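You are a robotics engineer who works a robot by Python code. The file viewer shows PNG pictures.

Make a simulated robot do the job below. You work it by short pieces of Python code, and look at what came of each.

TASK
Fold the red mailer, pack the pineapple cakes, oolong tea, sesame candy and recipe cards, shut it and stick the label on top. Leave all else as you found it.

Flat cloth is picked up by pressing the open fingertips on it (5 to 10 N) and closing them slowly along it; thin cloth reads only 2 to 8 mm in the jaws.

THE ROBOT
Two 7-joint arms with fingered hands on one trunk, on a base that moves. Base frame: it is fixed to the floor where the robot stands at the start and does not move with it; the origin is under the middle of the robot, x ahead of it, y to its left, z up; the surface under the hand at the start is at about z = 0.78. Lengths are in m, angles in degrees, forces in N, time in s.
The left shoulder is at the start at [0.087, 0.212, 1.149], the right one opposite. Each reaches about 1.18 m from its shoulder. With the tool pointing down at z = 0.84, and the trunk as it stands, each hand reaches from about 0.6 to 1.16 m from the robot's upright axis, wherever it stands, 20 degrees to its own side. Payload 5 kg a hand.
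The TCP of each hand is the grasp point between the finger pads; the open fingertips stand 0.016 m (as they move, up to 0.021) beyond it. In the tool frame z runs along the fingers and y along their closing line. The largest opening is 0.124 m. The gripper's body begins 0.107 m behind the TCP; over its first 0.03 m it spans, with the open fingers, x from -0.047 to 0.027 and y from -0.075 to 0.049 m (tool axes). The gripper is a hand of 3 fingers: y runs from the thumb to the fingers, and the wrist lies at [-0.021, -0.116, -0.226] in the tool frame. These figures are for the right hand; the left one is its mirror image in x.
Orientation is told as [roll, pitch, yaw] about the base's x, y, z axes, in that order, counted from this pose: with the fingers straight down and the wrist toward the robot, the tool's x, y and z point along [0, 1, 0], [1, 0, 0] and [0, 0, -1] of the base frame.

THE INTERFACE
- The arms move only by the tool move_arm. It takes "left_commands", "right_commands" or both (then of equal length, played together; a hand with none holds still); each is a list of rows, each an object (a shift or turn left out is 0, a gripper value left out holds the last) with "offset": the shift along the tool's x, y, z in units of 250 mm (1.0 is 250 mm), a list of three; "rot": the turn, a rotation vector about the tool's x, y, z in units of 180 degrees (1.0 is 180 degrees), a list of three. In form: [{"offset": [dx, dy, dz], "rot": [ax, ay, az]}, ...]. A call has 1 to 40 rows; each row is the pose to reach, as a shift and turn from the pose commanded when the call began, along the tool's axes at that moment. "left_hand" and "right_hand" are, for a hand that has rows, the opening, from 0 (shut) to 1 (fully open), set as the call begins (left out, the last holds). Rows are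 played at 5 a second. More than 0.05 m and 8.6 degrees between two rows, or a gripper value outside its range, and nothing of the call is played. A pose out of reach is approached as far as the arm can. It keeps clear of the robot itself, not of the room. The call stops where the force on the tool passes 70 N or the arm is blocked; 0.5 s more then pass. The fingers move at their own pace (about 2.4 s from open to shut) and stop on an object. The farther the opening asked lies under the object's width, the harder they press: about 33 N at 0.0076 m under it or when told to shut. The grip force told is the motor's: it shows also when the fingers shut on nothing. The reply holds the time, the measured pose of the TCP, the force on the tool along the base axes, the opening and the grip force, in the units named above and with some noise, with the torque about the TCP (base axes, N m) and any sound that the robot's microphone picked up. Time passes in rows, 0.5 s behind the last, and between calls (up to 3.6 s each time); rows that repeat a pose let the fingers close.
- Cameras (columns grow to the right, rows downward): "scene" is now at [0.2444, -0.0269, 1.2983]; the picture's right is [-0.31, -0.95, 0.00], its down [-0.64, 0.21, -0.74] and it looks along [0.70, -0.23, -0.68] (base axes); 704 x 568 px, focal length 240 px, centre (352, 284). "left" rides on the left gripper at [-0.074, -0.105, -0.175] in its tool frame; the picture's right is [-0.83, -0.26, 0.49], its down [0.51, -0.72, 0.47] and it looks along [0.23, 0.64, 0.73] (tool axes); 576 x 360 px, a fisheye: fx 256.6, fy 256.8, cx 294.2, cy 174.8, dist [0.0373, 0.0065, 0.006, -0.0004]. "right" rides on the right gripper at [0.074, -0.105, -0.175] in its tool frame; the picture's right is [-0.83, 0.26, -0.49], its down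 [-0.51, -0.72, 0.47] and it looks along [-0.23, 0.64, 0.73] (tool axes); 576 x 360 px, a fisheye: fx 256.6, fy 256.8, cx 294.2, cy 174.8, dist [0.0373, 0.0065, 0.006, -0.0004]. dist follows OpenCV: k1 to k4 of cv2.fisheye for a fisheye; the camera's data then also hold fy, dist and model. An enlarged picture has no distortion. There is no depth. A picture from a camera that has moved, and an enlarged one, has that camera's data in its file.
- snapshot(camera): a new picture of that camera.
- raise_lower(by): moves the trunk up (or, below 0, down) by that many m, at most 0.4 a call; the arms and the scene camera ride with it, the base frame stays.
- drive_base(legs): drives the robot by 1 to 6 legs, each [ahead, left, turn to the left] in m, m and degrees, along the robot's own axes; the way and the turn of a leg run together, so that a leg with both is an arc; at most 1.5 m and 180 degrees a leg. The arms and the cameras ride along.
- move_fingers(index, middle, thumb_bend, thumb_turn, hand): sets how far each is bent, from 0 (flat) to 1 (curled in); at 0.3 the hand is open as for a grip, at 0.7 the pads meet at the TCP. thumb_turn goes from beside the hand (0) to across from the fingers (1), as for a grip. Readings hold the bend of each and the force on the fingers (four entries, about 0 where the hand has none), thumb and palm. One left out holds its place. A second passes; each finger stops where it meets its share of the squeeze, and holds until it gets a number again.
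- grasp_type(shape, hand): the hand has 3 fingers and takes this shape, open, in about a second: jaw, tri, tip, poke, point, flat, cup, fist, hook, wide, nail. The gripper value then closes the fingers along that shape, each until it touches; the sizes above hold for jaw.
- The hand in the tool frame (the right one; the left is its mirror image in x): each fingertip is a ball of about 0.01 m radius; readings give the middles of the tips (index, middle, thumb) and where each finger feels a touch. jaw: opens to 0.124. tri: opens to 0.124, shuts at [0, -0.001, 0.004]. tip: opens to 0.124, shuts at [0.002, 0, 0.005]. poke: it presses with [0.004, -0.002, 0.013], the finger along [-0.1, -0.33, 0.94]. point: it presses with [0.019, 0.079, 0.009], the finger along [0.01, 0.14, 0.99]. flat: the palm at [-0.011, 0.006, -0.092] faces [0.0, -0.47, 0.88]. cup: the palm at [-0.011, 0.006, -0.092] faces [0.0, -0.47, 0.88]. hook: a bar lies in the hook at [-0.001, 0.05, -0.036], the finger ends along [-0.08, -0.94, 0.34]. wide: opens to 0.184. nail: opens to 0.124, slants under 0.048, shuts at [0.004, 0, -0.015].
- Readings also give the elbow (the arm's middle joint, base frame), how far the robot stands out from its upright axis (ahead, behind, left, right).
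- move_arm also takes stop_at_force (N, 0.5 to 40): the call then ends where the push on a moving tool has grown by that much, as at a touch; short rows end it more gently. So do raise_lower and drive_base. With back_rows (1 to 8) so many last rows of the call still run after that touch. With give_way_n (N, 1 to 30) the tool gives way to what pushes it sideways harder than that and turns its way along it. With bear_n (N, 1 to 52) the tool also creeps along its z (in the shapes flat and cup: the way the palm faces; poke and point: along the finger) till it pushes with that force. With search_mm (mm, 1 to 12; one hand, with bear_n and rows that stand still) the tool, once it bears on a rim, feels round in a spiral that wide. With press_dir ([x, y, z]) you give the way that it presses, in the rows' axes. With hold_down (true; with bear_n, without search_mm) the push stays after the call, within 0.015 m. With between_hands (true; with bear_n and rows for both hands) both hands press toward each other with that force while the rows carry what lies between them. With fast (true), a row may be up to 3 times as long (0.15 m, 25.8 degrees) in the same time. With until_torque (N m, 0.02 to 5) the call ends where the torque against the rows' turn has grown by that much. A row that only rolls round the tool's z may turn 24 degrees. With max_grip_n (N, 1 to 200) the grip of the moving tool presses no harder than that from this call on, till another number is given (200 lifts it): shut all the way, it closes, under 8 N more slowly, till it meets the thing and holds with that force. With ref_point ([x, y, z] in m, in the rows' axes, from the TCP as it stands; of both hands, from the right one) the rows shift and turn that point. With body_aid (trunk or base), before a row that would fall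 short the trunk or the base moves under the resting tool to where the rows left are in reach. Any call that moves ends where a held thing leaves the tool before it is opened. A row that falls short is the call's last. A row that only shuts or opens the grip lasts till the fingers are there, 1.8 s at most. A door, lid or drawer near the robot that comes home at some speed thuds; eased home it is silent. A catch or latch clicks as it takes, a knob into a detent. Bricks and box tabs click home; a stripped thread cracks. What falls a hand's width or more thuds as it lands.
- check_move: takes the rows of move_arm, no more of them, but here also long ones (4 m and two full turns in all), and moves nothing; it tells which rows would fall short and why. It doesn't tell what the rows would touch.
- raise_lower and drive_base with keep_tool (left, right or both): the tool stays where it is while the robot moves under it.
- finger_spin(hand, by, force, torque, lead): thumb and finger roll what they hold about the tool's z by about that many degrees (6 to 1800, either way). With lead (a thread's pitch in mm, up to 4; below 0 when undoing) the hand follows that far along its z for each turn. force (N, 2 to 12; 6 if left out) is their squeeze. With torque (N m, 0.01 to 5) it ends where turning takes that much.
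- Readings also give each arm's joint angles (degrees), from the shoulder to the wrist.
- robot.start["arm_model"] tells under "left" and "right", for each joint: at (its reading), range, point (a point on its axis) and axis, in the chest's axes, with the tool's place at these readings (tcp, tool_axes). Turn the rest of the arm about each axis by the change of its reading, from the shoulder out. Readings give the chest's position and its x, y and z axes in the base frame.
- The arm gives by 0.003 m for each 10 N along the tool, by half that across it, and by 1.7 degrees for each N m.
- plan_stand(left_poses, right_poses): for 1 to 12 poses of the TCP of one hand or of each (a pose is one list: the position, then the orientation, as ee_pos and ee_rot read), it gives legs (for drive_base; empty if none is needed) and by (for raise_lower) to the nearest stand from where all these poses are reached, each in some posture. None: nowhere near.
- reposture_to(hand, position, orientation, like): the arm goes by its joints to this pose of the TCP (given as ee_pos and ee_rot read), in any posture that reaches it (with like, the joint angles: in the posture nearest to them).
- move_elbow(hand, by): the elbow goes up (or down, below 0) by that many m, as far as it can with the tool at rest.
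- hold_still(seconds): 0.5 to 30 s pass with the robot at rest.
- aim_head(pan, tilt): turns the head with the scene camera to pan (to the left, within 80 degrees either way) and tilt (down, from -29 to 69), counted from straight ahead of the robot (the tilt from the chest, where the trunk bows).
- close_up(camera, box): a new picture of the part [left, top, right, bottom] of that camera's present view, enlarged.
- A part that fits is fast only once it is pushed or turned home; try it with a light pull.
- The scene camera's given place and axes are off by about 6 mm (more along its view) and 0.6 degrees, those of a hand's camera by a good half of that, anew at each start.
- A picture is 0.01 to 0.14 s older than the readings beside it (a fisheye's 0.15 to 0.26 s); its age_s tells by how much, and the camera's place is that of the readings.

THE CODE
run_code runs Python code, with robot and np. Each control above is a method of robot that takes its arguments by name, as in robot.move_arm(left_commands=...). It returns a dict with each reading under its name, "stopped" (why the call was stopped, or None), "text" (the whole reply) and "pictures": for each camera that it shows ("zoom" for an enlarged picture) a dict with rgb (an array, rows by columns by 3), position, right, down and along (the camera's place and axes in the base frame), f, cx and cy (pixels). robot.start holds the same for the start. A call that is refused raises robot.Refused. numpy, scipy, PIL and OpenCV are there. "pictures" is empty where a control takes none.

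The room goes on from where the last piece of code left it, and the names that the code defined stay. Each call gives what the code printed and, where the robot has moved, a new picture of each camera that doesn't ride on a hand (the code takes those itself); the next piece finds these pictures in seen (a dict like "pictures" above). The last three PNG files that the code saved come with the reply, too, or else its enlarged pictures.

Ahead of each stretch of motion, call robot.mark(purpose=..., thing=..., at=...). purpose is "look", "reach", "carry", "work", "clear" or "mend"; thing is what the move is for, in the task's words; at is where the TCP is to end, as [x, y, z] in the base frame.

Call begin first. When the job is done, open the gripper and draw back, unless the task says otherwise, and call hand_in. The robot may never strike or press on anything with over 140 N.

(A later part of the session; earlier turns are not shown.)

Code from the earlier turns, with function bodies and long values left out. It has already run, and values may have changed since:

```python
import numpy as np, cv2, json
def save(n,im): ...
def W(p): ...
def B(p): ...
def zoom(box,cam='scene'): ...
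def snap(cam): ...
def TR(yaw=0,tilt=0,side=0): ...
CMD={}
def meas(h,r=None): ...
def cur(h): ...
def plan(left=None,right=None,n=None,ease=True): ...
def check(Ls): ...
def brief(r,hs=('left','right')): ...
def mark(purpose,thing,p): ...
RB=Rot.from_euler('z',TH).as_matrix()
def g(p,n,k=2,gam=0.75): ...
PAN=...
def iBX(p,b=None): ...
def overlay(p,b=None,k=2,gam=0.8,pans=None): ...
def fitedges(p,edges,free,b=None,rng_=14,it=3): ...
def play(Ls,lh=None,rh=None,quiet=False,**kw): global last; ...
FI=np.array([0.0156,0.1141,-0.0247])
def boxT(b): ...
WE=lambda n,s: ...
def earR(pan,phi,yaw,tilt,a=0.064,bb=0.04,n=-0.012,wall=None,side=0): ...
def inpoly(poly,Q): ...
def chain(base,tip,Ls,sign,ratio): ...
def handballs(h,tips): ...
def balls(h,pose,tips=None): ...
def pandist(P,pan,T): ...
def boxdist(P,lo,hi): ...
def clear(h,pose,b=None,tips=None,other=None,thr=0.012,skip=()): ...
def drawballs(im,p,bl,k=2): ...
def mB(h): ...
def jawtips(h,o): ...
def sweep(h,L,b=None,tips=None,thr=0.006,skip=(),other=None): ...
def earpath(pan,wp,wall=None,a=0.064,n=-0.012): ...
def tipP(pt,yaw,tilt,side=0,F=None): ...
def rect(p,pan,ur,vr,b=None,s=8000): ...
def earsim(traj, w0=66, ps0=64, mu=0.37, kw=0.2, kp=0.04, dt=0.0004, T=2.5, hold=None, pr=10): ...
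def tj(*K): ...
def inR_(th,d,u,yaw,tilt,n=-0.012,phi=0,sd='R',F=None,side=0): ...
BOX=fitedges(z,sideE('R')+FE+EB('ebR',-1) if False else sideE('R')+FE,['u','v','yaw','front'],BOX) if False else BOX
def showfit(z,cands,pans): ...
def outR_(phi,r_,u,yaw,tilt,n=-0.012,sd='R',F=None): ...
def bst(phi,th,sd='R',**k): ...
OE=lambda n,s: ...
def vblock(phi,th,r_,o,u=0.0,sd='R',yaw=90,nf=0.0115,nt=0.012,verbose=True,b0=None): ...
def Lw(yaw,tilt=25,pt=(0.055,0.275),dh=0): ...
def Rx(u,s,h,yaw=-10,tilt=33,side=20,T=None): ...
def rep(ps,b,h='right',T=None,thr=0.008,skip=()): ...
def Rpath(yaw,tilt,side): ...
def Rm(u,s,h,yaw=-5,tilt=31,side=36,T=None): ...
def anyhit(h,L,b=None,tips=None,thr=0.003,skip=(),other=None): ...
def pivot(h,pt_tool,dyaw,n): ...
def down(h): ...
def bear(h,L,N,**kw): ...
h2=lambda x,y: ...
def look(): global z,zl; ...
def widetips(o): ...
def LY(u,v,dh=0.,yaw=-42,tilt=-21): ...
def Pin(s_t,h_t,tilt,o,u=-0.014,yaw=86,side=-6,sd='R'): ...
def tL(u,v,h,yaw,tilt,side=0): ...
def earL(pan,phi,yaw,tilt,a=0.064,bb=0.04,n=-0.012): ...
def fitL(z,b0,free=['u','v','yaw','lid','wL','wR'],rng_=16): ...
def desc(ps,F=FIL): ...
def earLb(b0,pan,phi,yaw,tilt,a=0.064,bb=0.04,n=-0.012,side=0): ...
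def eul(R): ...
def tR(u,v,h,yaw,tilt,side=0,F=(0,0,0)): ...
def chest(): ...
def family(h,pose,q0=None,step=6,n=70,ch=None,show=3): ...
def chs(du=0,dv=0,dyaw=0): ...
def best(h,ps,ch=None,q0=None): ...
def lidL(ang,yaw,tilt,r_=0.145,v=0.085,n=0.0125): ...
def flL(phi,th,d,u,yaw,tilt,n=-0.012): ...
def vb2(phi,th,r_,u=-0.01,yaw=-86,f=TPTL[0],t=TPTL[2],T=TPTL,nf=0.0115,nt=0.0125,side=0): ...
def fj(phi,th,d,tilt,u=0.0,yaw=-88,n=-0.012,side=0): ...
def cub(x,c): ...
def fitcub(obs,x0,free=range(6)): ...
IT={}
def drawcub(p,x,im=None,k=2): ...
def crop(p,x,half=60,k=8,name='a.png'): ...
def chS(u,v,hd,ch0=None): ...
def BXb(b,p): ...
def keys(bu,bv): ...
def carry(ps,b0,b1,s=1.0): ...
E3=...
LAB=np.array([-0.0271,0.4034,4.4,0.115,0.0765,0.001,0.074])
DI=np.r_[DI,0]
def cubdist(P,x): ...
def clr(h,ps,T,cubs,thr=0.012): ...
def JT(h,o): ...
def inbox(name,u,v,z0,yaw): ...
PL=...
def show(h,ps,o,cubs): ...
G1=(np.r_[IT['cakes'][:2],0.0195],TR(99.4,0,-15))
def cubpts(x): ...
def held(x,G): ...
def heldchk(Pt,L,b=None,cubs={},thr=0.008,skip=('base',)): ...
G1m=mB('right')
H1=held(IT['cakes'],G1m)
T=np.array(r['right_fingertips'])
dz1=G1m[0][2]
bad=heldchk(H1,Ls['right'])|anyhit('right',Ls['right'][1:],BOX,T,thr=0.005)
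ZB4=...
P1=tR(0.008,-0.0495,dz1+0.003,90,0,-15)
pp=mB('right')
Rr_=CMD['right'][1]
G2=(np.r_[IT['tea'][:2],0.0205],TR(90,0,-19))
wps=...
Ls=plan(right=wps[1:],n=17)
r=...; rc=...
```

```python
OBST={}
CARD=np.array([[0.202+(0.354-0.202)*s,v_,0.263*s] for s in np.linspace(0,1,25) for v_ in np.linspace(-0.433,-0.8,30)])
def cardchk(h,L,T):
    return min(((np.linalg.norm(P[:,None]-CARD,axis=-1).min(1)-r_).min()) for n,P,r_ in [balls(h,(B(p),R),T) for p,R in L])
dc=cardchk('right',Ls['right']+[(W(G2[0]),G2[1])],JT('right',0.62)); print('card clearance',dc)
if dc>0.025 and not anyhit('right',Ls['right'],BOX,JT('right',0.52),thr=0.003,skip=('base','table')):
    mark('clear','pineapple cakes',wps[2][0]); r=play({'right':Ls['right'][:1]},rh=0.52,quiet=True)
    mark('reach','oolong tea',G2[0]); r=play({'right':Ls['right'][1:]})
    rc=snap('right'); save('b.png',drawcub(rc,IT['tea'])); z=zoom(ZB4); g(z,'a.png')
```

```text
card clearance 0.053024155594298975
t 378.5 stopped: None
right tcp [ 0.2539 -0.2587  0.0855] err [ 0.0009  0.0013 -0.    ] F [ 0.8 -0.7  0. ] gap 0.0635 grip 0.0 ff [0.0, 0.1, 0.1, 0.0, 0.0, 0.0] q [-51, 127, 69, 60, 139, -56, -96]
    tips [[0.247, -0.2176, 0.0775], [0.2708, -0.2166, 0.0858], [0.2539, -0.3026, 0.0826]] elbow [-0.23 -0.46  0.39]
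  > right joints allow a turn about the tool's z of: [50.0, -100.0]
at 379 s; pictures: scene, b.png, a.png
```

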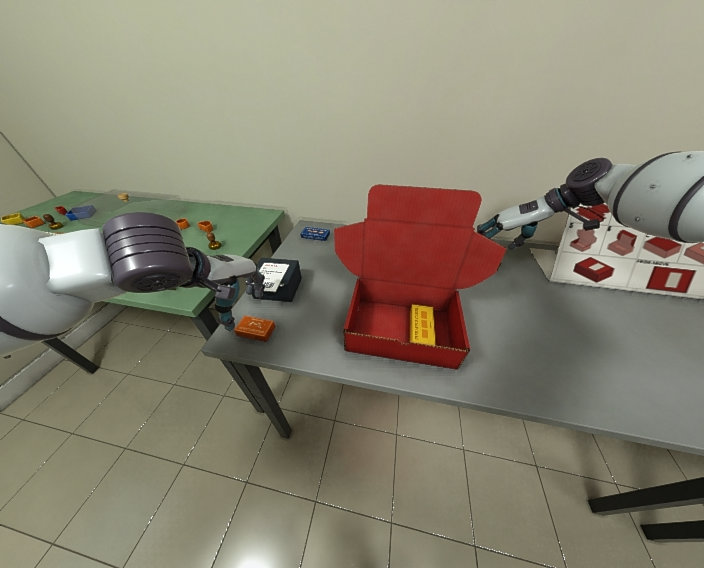

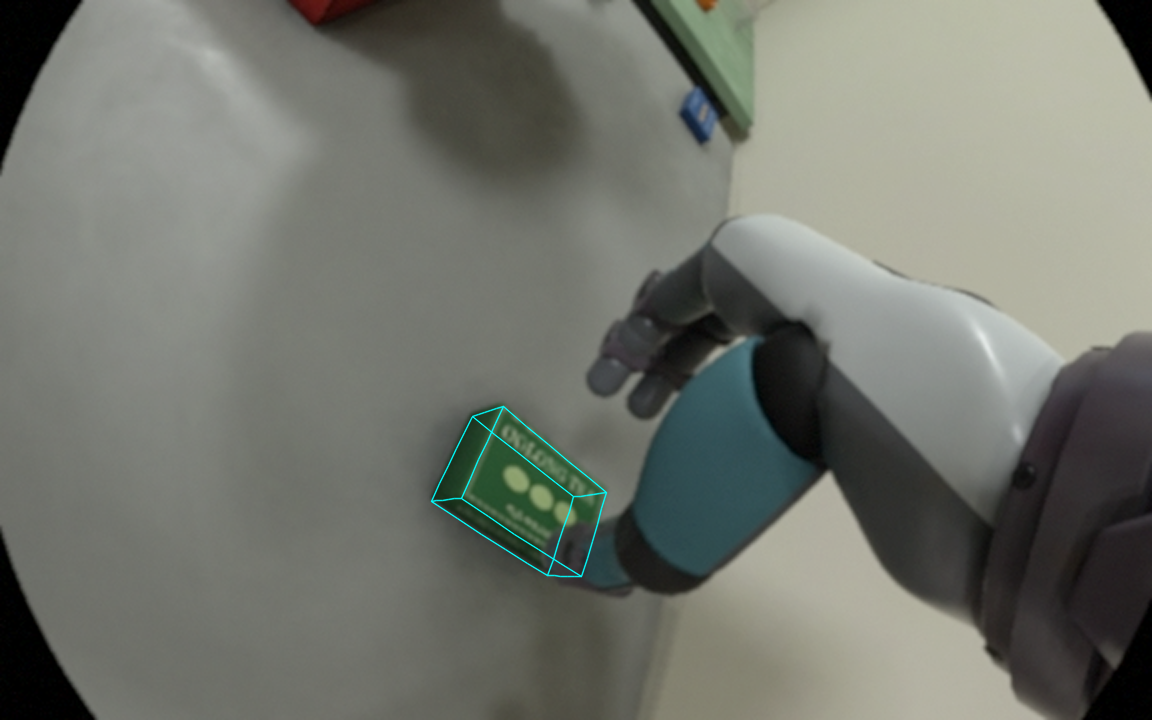

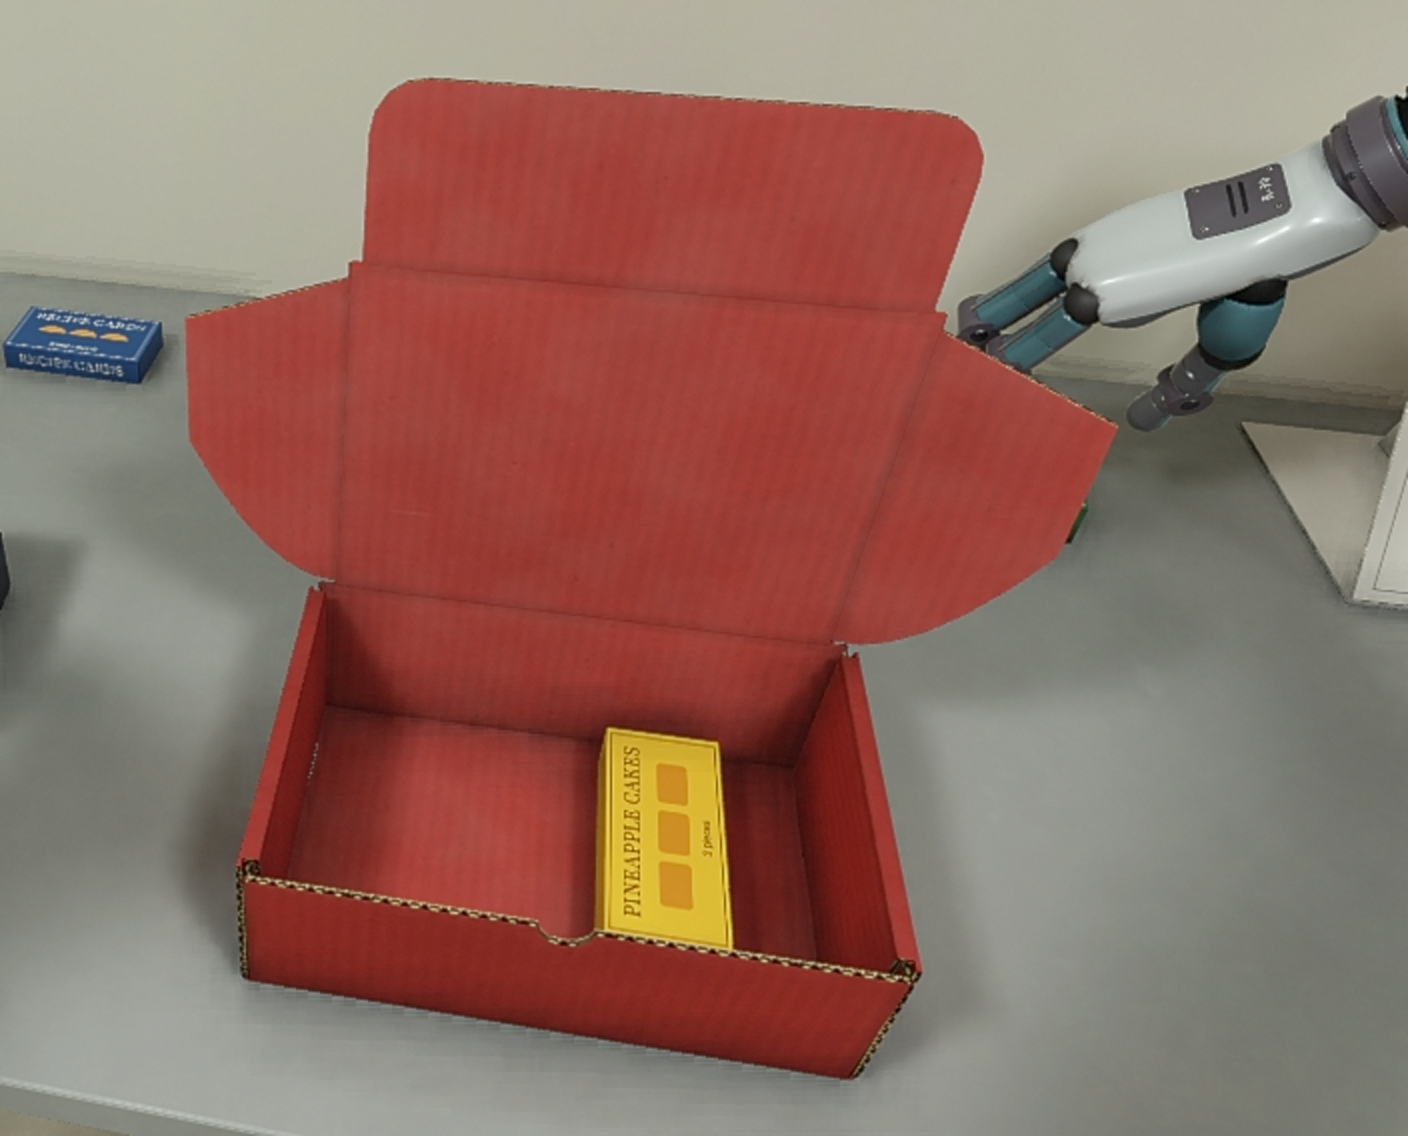

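```python
b=fitedges(z,E3,['u','v','yaw','lid'],BOX,rng_=8)
x=fitcub([(z,(1,1,1),(608,728)),(z,(1,-1,1),(719,742))],PL['cakes'],[0,1,2]); x[2]=PL['cakes'][2]; print(iBX(np.r_[x[:2],0]))
x=fitcub([(z,(1,1,1),(608,728)),(z,(1,-1,1),(719,742))],x,[0,1]); PL['cakes']=x; print(iBX(np.r_[x[:2],0]))
Ls=plan(right=[(G2[0]+[-0.006,0,0.03],G2[1]),G2],n=5); print(check(Ls).split('\n')[0])
r=play(Ls,rh=0.62)
r=play({'right':[CMD['right']]*2},rh=0.0,max_grip_n=14)
G2m=mB('right'); H2=held(IT['tea'],G2m); T=np.array(r['right_fingertips'])
P2=tR(0.028,0.044,G2m[0][2]+0.003,90,0,-19); print(clear('right',P2,BOX,JT('right',0.5),thr=0.014,skip=('base','table')),clr('right',P2,JT('right',0.5),{'cakes':PL['cakes']}))
wps=[(G2[0]+[-0.02,-0.004,0.05],G2[1]),(np.array([0.12,-0.29,0.11]),G2[1]),(np.array([-0.02,-0.295,0.125]),G2[1]),(np.array([-0.085,-0.2,0.13]),G2[1]),tR(0.0,-0.04,0.128,90,0,-19),tR(0.012,0.036,0.105,90,0,-19),tR(0.024,0.042,0.065,90,0,-19),(P2[0]+[0,0,0.008],P2[1])]
Ls=plan(right=wps,n=20); print(len(Ls['right']),check(Ls).split('\n')[0],cardchk('right',Ls['right'],T))
bad=heldchk(H2,Ls['right'],cubs={'cakes':PL['cakes']})|anyhit('right',Ls['right'][1:],BOX,T,thr=0.004)
if not bad and 0.04<r['right_finger_gap']<0.06:
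    mark('carry','oolong tea',P2[0]); r=play(Ls)
    rc=snap('right'); g(rc,'b.png'); z=zoom(ZB4); g(z,'a.png')
```

```text
{'u': -0.0851, 'v': 0.0246, 'yaw': 0.2329, 'lid': -6.2328} 90 of 90 med px 0.51
[-0.0759 -0.0282  1.1002  0.1239  0.0542  0.0268  0.003 ] px 0.2
[ 0.00890911 -0.05281485  0.        ]
[-0.0759 -0.027   0.0786  0.1239  0.0542  0.0268  0.003 ] px 0.4
[ 0.00891546 -0.05169578  0.        ]
every row is in reach
t 380.0 stopped: None
right tcp [ 0.2711 -0.2585  0.0196] err [-0.0019 -0.0005 -0.0009] F [-0.4 -0.6 -0.4] gap 0.0745 grip 0.1 ff [0.1, 0.0, 0.1, 0.0, 0.0, 0.1] q [-58, 131, 71, 52, 142, -55, -102]
    tips [[0.2641, -0.21, 0.0116], [0.2872, -0.211, 0.0204], [0.2722, -0.3071, 0.0169]] elbow [-0.21 -0.43  0.35]
  > right joints allow a turn about the tool's z of: [80.0, -40.0]
t 381.7 stopped: None
right tcp [ 0.2713 -0.2582  0.0192] err [-0.0017 -0.0002 -0.0013] F [-0.   0.3  0.3] gap 0.0493 grip 13.7 ff [9.1, 5.3, 0.1, 0.0, 13.6, 0.2] q [-58, 131, 71, 52, 142, -55, -102]
    tips [[0.2654, -0.2253, 0.0125], [0.2877, -0.2245, 0.0196], [0.272, -0.2943, 0.0163]] elbow [-0.21 -0.43  0.35]
  > left_mean force: [-0.01, 0.06, 0.14]
  > right_mean force: [0.11, 0.18, 0.5]
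  > right_touch: [[0.0085, 0.027, 0.0058], [-0.0157, 0.0264, 0.0056], [0.0002, -0.0278, 0.0031]]
  > right joints allow a turn about the tool's z of: [80.0, -40.0]
middle-ebL 8, middle-outL 11, middle-spL 8, middle-inL 3, index-inL 12, middletip-inL 14 thumb-cakes 8, thumbtip-cakes 9
20 every row is in reach 0.06738423915019198
t 386.3 stopped: None
right tcp [-0.0614  0.0691  0.0281] err [-0.0038  0.0003 -0.0021] F [-0.4  0.3 -0.2] gap 0.0489 grip 14.1 ff [8.3, 5.2, 0.0, 0.0, 13.5, 0.1] q [-48, 128, 64, 120, 68, -31, -6]
    tips [[-0.0691, 0.1024, 0.0213], [-0.0452, 0.1029, 0.0286], [-0.0604, 0.033, 0.0251]] elbow [-0.22 -0.45  0.4 ]
  > right_touch: [[0.0093, 0.0259, 0.0054], [-0.0158, 0.0261, 0.0053], [-0.0006, -0.0278, 0.0025]]
  > right joints allow a turn about the tool's z of: [120.0, -100.0]
at 386 s; pictures: scene, b.png, a.png
```

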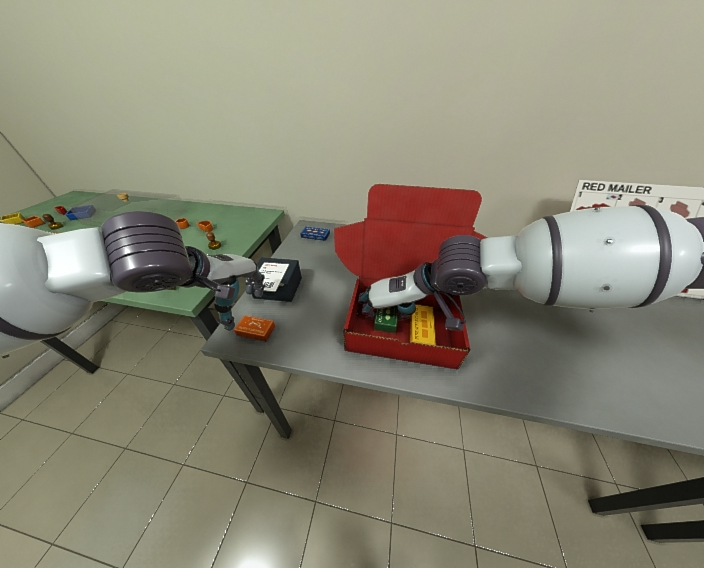

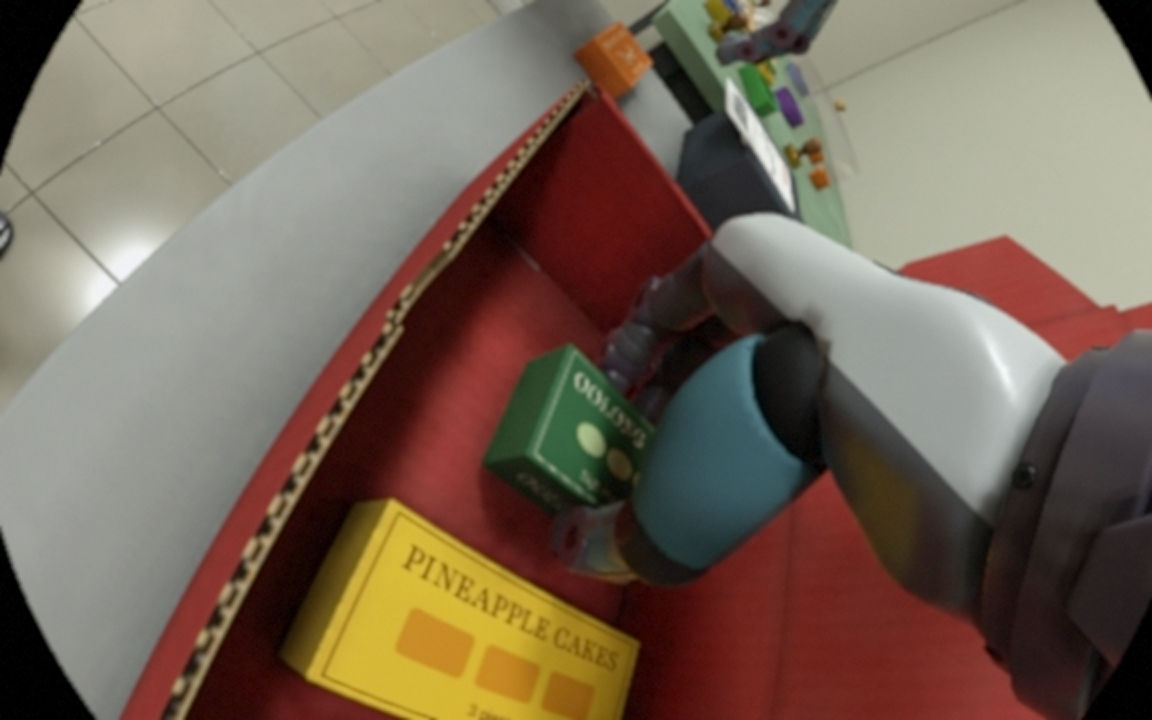

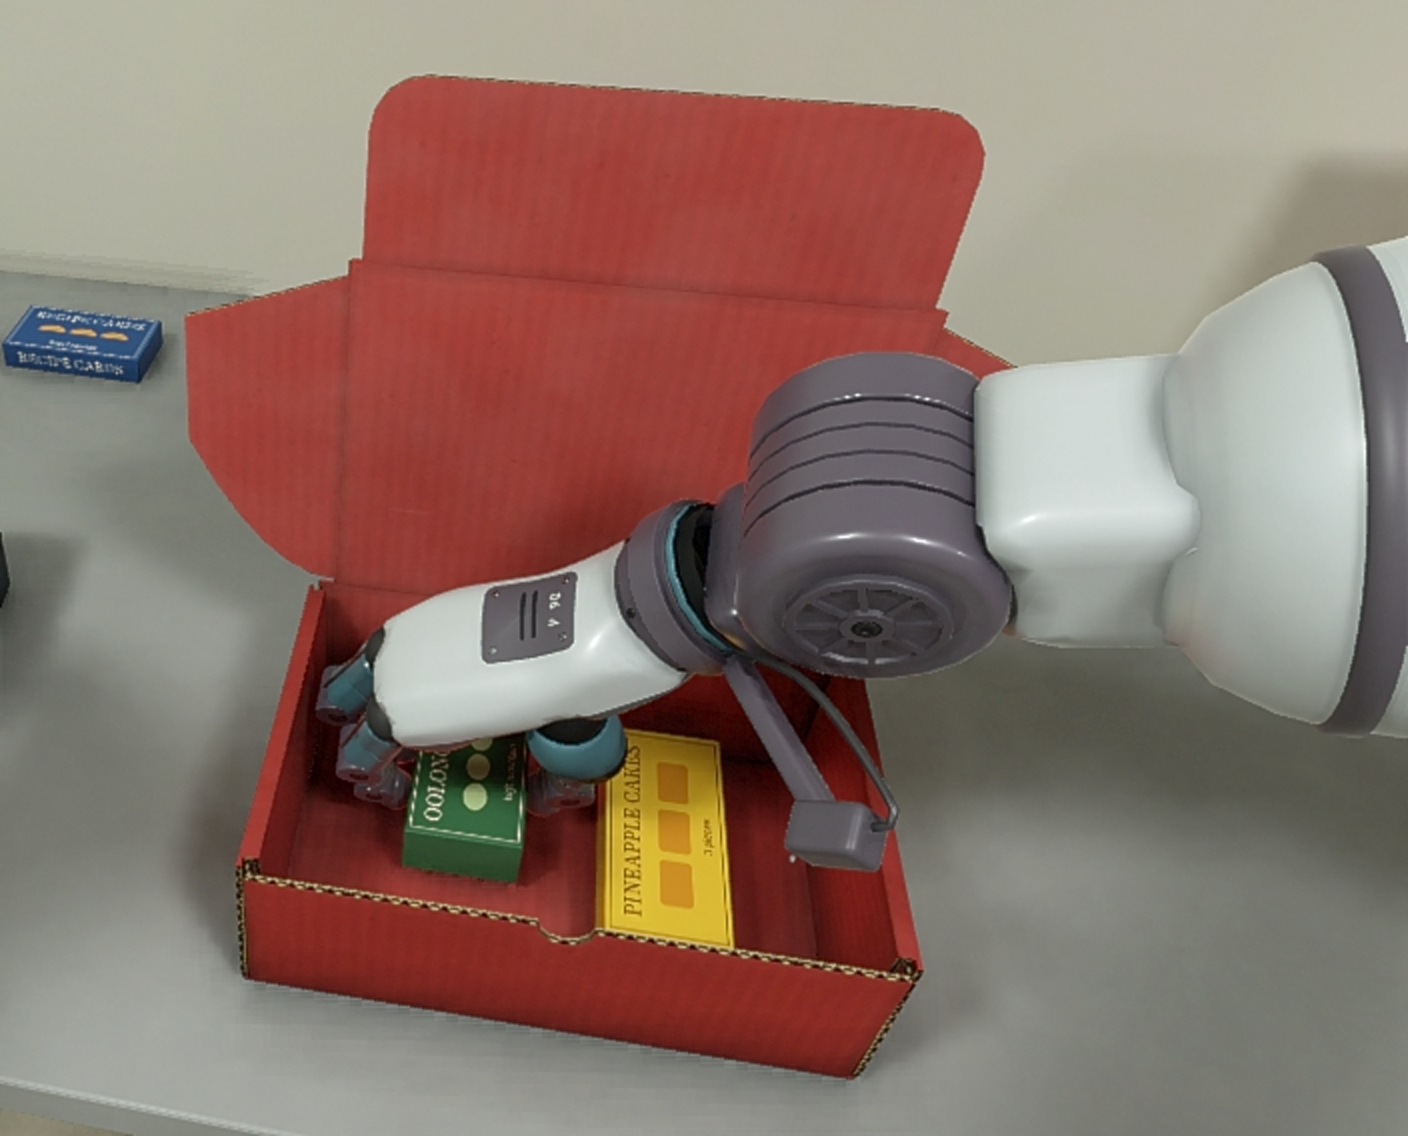

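```python
P2=tR(0.029,0.0425,G2m[0][2]+0.003,90,0,-19)
r=play(plan(right=[(P2[0]+[0,0,0.003],P2[1]),(P2[0]-[0,0,0.003],P2[1])],n=3,ease=False),stop_at_force=2.0)
pp=mB('right'); Rr_=CMD['right'][1]
print(FI)
wps=[(pp[0]+[-0.006,-0.002,0.05],Rr_),tR(0.005,0.02,0.115,90,0,-18),tR(0.0,-0.12,0.135,88,2,-14),tR(0.01,-0.30,0.13,85,5,-6),tR(0.06,-0.37,0.11,83,7,0)]
Ls=plan(right=wps,n=13); print(len(Ls['right']),check(Ls).split('\n')[0],cardchk('right',Ls['right'],JT('right',0.5)))
if not anyhit('right',Ls['right'],BOX,JT('right',0.5),thr=0.002,skip=('base','table')):
    mark('clear','oolong tea',wps[-1][0]); r=play({'right':[(W(pp[0]+[0,0,0.001]),Rr_)]},rh=0.5,quiet=True)
    r=play(Ls)
    z=zoom(ZB4); g(z,'a.png')
```

```text
t 387.7 stopped: stopped in row 3 (right hand): the force on the tool changed by as much as was asked; the commanded pose now lies on the row's line, as far along as the tool got
right tcp [-0.0538  0.068   0.0214] err [0.0028 0.0007 0.0022] F [-0.4  0.3  0. ] gap 0.049 grip 13.8 ff [8.7, 5.3, 0.1, 0.1, 13.7, 0.0] q [-48, 129, 63, 119, 70, -30, -7]
    tips [[-0.0616, 0.1013, 0.0146], [-0.0381, 0.102, 0.0216], [-0.0529, 0.0319, 0.0185]] elbow [-0.22 -0.45  0.4 ]
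  > right_touch: [[0.0088, 0.0262, 0.0052], [-0.0156, 0.0259, 0.0051], [0.0002, -0.0278, 0.0029]]
  > right joints allow a turn about the tool's z of: [120.0, -100.0]
  > stopped in row 3 (right hand): the force on the tool changed by as much as was asked; the commanded pose now lies on the row's line, as far along as the tool got
[ 0.0156  0.1141 -0.0247]
13 every row is in reach 0.24415547866859594
t 392.1 stopped: None
right tcp [-0.0252 -0.3467  0.1146] err [-0.0027 -0.0017  0.0046] F [-0.4 -0.1 -0.1] gap 0.0611 grip 0.1 ff [0.0, 0.0, 0.0, 0.1, 0.1, 0.0] q [-33, 95, 60, 96, 133, -66, -74]
    tips [[-0.0302, -0.3061, 0.1154], [-0.0057, -0.3087, 0.1147], [-0.0305, -0.3872, 0.1057]] elbow [-0.44 -0.62  0.38]
  > right joints allow a turn about the tool's z of: [210.0, -120.0]
at 392 s; pictures: scene, a.png
```

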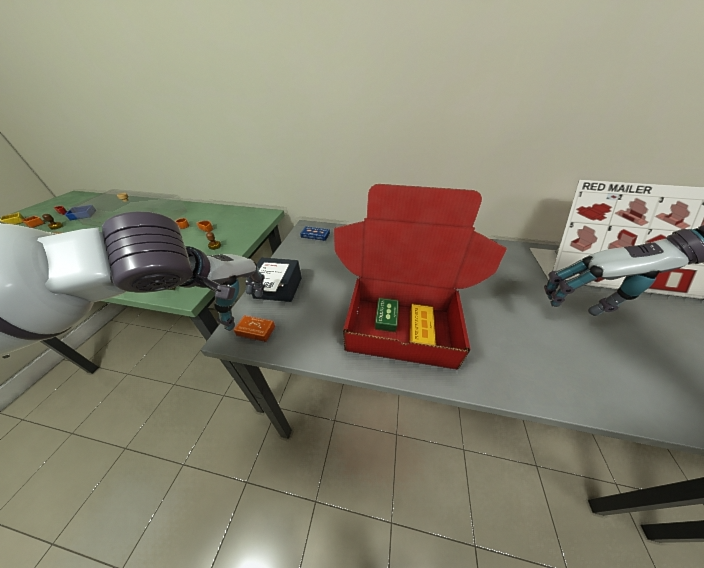

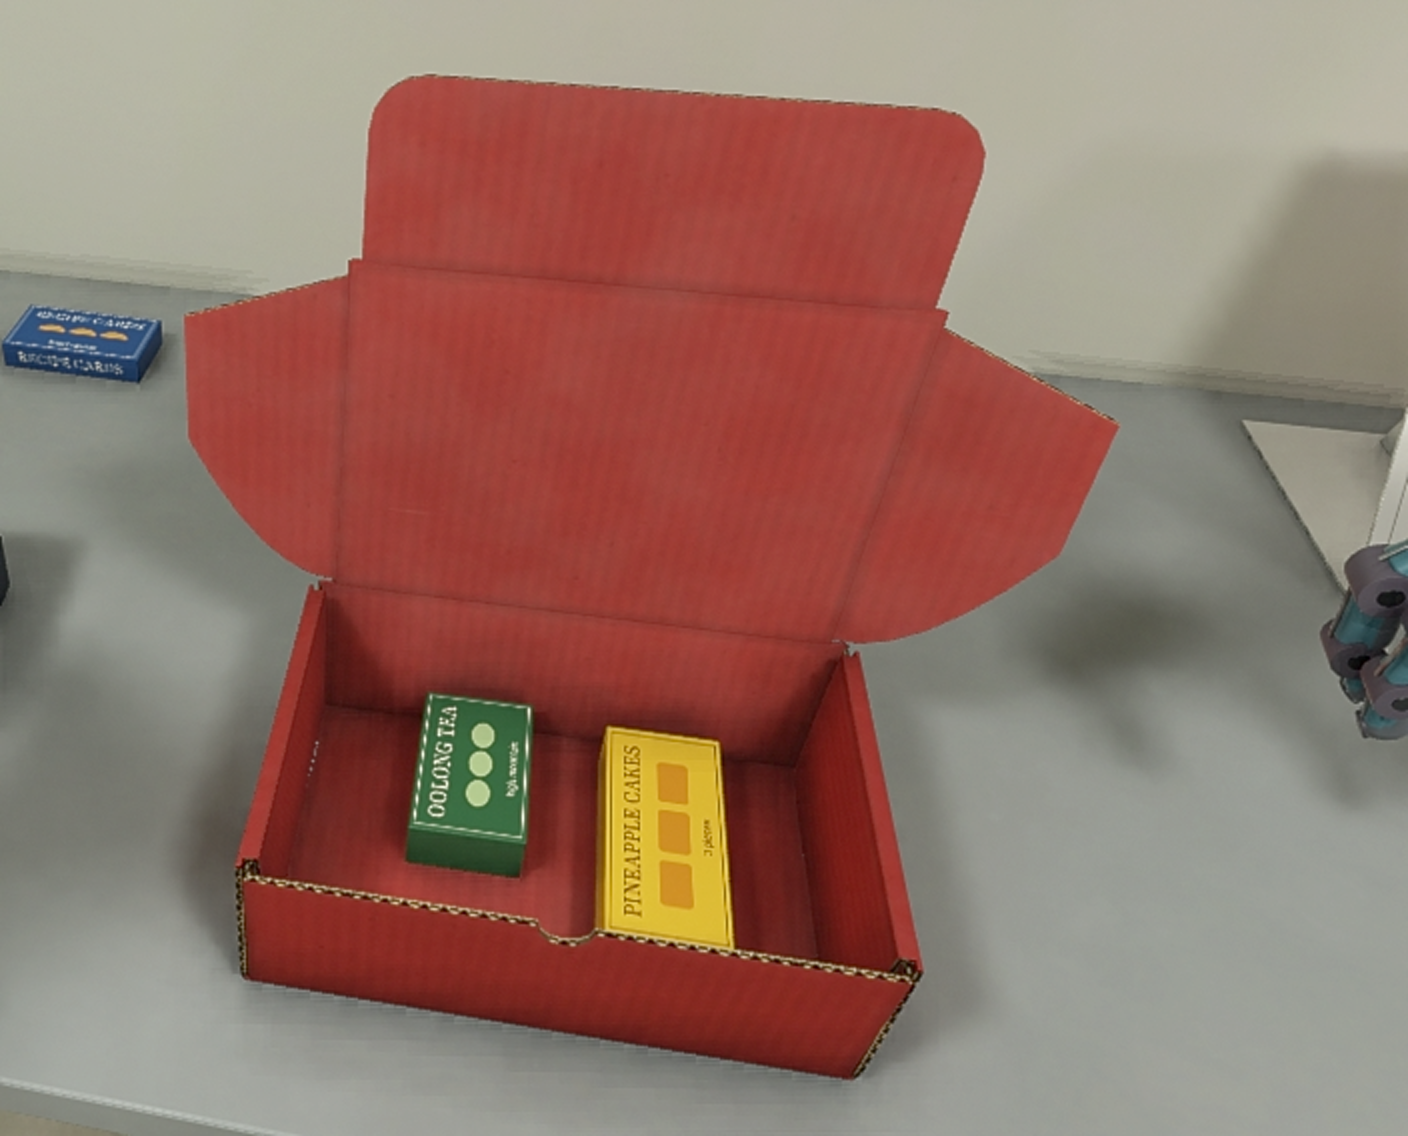

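```python
x=fitcub([(z,(1,1,1),(427,694)),(z,(1,-1,1),(534,706)),(z,(-1,-1,1),(527,841)),(z,(-1,1,1),(407,826)),(z,(-1,1,0),(407,861)),(z,(-1,-1,0),(520,877))],PL['tea']); PL['tea']=x; print(iBX(np.r_[x[:2],0]))
n,P,r_=handballs('left',jawtips('left',1.0)); m=np.array([s.startswith('middle') for s in n]); i=np.argmax((P[:,1]+r_)*m); print('model ymax',P[i],P[i,1]+r_[i])
G3=(np.r_[IT['candy'][0]-0.0035,IT['candy'][1]-0.002,0.0185],TR(-2,4.5,3))
Ls=plan(left=[(G3[0]+[-0.006,0,0.06],TR(-2,6,4)),(G3[0]+[-0.002,0,0.025],G3[1]),G3],n=7); print(check(Ls).split('\n')[0])
for i,(p,R) in enumerate(Ls['left']): print(i,clr('left',(B(p),R),JT('left',0.53),{'label':LAB,'disp':DI,'candy':IT['candy']},0.012))
print(clear('left',G3,BOX,JT('left',0.53),thr=0.01))
```

```text
[-0.0524  0.0648  1.2372  0.0875  0.055   0.0273  0.003 ] px 1.0
[0.03316827 0.03998547 0.        ]
model ymax [ 0.0151644   0.08016856 -0.01447004] 0.09116855885857933
every row is in reach
0 
1 
2 
3 
4 middle-label 10
5 middle-label 4, indextip-candy 4, middletip-candy 4, thumbtip-candy 11
6 middle-label 6, indextip-candy 4, middletip-candy 5, thumbtip-candy 10
thumbtip-table 1, indextip-table 6, middletip-table 7
at 392 s; pictures: scene
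```

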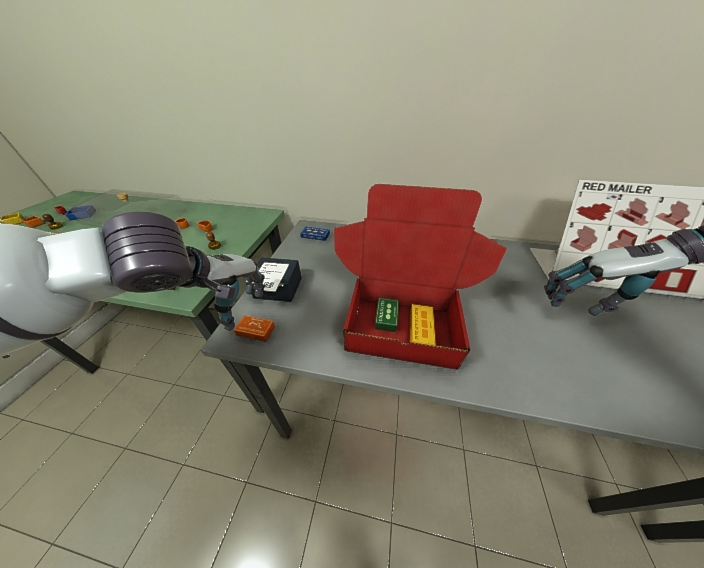

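```python
Ls=plan(left=[(G3[0]+[-0.006,0,0.06],TR(-2,11,4)),(G3[0]+[0.0,0,0.024],TR(-2,13,3)),(G3[0]+[0.0,0,0.009],TR(-2,10,3)),G3],n=8); print(check(Ls).split('\n')[0])
for i,(p,R) in enumerate(Ls['left']): print(i,clr('left',(B(p),R),JT('left',0.51),{'label':LAB,'disp':DI,'candy':IT['candy']},0.012),clear('left',(B(p),R),BOX,JT('left',0.51),thr=0.004))
mark('reach','sesame candy',G3[0]); r=play(Ls,lh=0.51,max_grip_n=12)
zc2=zoom([215,255,310,350]); g(zc2,'a.png'); lc=snap('left'); save('b.png',drawcub(lc,IT['candy']))
```

```text
every row is in reach
0  
1  
2  
3  
4  
5 middle-label 10, indextip-candy 5, middletip-candy 6, thumbtip-candy 8 
6 middle-label 7, indextip-candy 3, middletip-candy 3, thumbtip-candy 9 thumbtip-table 1
7 middle-label 7, indextip-candy 3, middletip-candy 3, thumbtip-candy 9 thumbtip-table 1
t 394.2 stopped: None
left tcp [-0.1633  0.3922  0.02  ] err [ 0.0002 -0.0009  0.0015] F [-0.7  0.7 -0.4] gap 0.0632 grip 0.0 ff [0.0, 0.0, 0.0, 0.0, 0.5, 0.1] q [104, 71, -88, 132, 38, -60, 59]
    tips [[-0.1227, 0.3835, 0.0173], [-0.1207, 0.407, 0.0204], [-0.2049, 0.3943, 0.0136]] elbow [-0.61  0.71  0.3 ]
  > left_touch: [-, -, [-0.0053, -0.0473, 0.0167]]
  > left joints allow a turn about the tool's z of: [230.0, -110.0]
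at 394 s; pictures: scene, a.png, b.png
```

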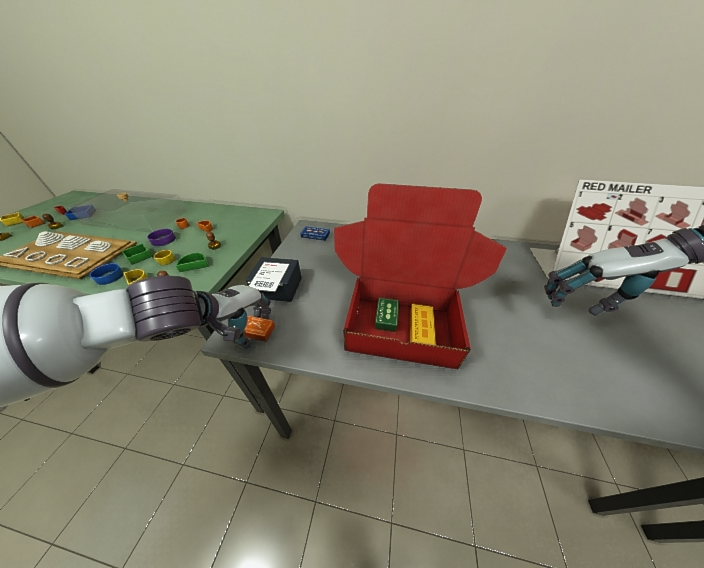

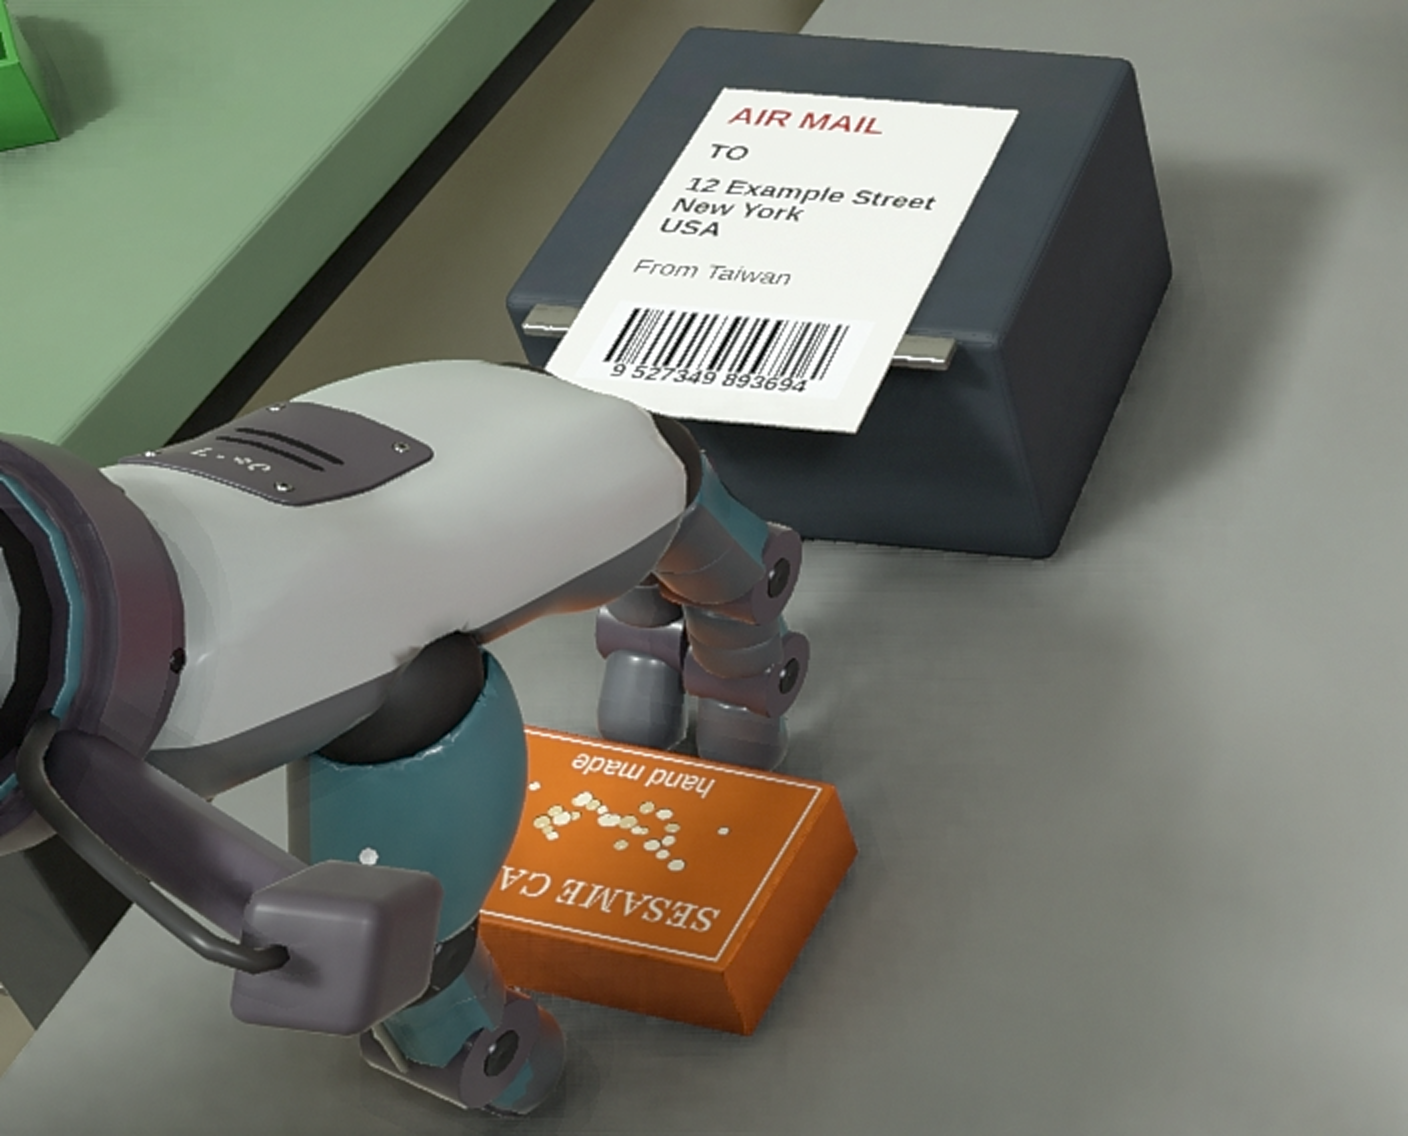

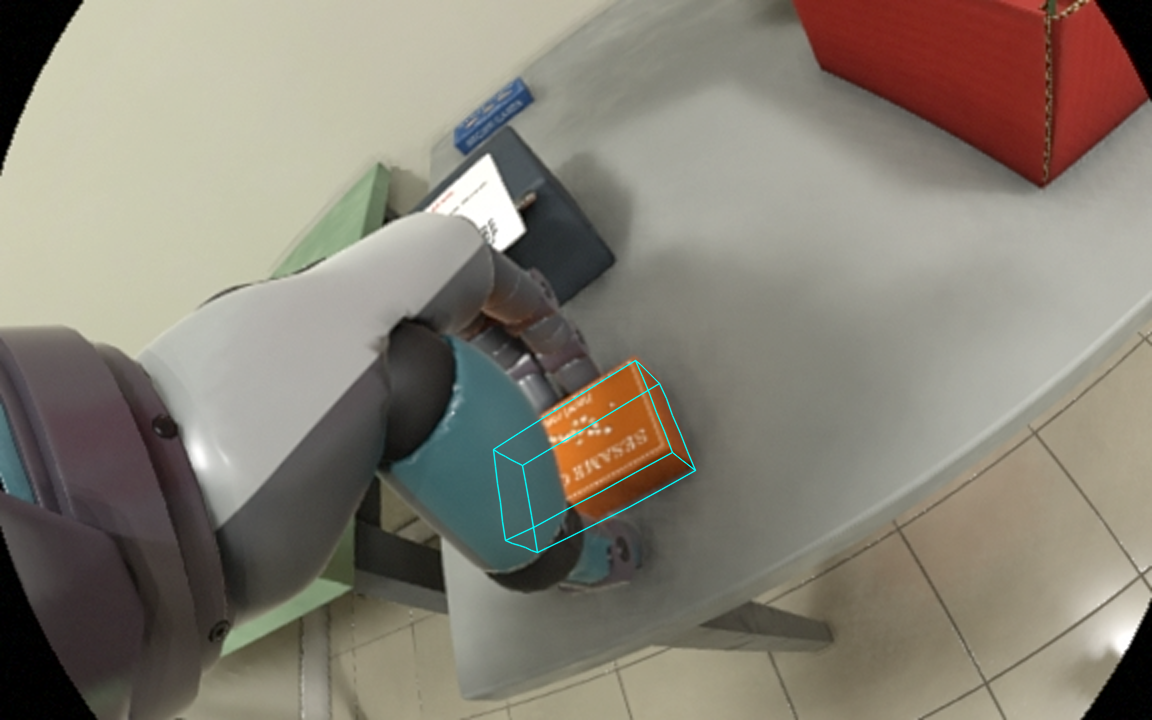

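```python
G3=(G3[0]+[0,0,0.0003],TR(-2,2.5,3))
r=play({'left':[(W(G3[0]),G3[1])]*2},lh=0.0,max_grip_n=12)
G3m=mB('left'); H3=held(IT['candy'],G3m); T=np.array(r['left_fingertips'])
off=IT['candy'][:2]-G3m[0][:2]; print('offset',off)
ct=iBX(np.r_[PL['tea'][:2],0]); P3=tR(ct[0]+0.001,ct[1]+0.0025,G3m[0][2]+0.003+0.0273,-90,2.5,3)
wps=[(G3[0]+[-0.012,-0.003,0.03],TR(-3,4,3)),(np.array([-0.185,0.37,0.10]),TR(-14,4,3)),(np.array([-0.15,0.25,0.135]),TR(-50,3,3)),tR(0.0,0.09,0.135,-84,2.5,3),tR(0.018,0.045,0.105,-90,2.5,3),(P3[0]+[0,0,0.008],P3[1])]
Ls=plan(left=wps,n=15); print(len(Ls['left']),check(Ls).split('\n')[0])
bad=heldchk(H3,Ls['left'],cubs={'label':LAB,'disp':DI})|anyhit('left',Ls['left'][1:],BOX,T,thr=0.004)
print([clr('left',(B(p),R),T,{'label':LAB},0.01) for p,R in Ls['left'][:5]],clear('left',P3,BOX,JT('left',0.48),thr=0.015))
if not bad and 0.038<r['left_finger_gap']<0.055:
    mark('carry','sesame candy',P3[0]); r=play(Ls)
    lc=snap('left'); g(lc,'b.png'); z=zoom(ZB4); g(z,'a.png')
```

```text
t 395.1 stopped: None
left tcp [-0.1649  0.3915  0.0203] err [-0.0014 -0.0016  0.0015] F [-0.1  0.  -0.1] gap 0.0486 grip 2.9 ff [1.0, 0.9, 0.1, 0.0, 1.4, 0.0] q [105, 70, -87, 131, 41, -61, 58]
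    tips [[-0.133, 0.3834, 0.0158], [-0.1318, 0.4061, 0.0178], [-0.2011, 0.3925, 0.0151]] elbow [-0.6   0.71  0.3 ]
  > left_touch: [[-0.0093, 0.0239, 0.0048], [0.0156, 0.0243, 0.0048], [0.0006, -0.0254, 0.0042]]
  > left joints allow a turn about the tool's z of: [220.0, -110.0]
offset [0.00489598 0.00363262]
15 every row is in reach
  load 14 {'back': 8}
['', '', '', '', ''] wrist-wL 6
at 395 s; pictures: scene
```

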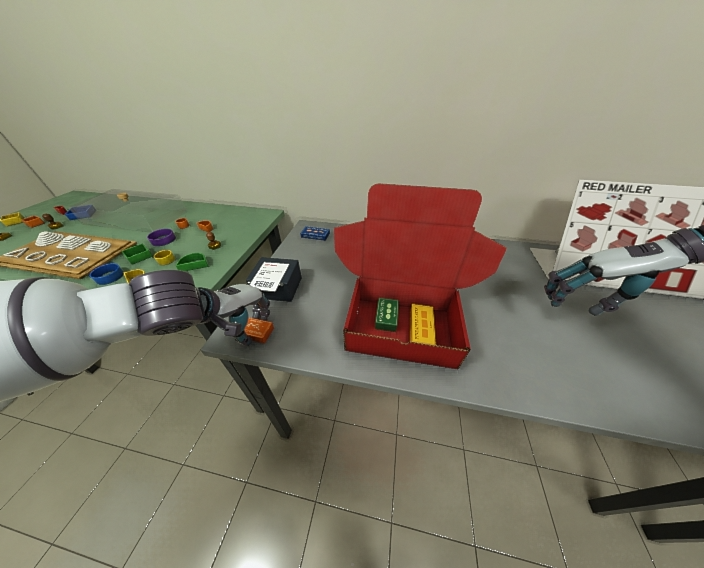

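```python
xc=IT['candy'].copy(); xc[0]=G3m[0][0]-0.0012; H3=held(xc,G3m)
P3=tR(ct[0]-0.006,ct[1]+0.001,G3m[0][2]+0.003+0.0273,-89,2.5,3)
wps=[(G3[0]+[-0.012,-0.003,0.03],TR(-3,4,3)),(np.array([-0.185,0.37,0.10]),TR(-14,4,3)),(np.array([-0.15,0.25,0.135]),TR(-50,3,3)),tR(0.0,0.09,0.135,-84,2.5,3),tR(0.016,0.044,0.105,-89,2.5,3),(P3[0]+[0,0,0.008],P3[1])]
Ls=plan(left=wps,n=15); print(len(Ls['left']),check(Ls).split('\n')[0])
bad=heldchk(H3,Ls['left'],cubs={'label':LAB,'disp':DI})|anyhit('left',Ls['left'][1:],BOX,T,thr=0.006)
if not bad:
    mark('carry','sesame candy',P3[0]); r=play(Ls)
    lc=snap('left'); g(lc,'b.png'); z=zoom(ZB4); g(z,'a.png')
```

```text
15 every row is in reach
t 398.6 stopped: None
left tcp [-0.0585  0.0659  0.0589] err [-0.0001  0.0001  0.0003] F [ 0.  -0.7 -0.3] gap 0.0456 grip 11.9 ff [6.9, 3.5, 0.0, 0.1, 10.3, 0.0] q [111, 31, -84, 100, 101, -56, -39]
    tips [[-0.0659, 0.0339, 0.0546], [-0.0409, 0.0351, 0.0576], [-0.0591, 0.0992, 0.0542]] elbow [-0.32  0.54  0.28]
  > left_touch: [[-0.0088, 0.0238, 0.0043], [0.0154, 0.0243, 0.0042], [0.0006, -0.0258, 0.0034]]
  > left joints allow a turn about the tool's z of: [150.0, -180.0]
at 399 s; pictures: scene, b.png, a.png
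```

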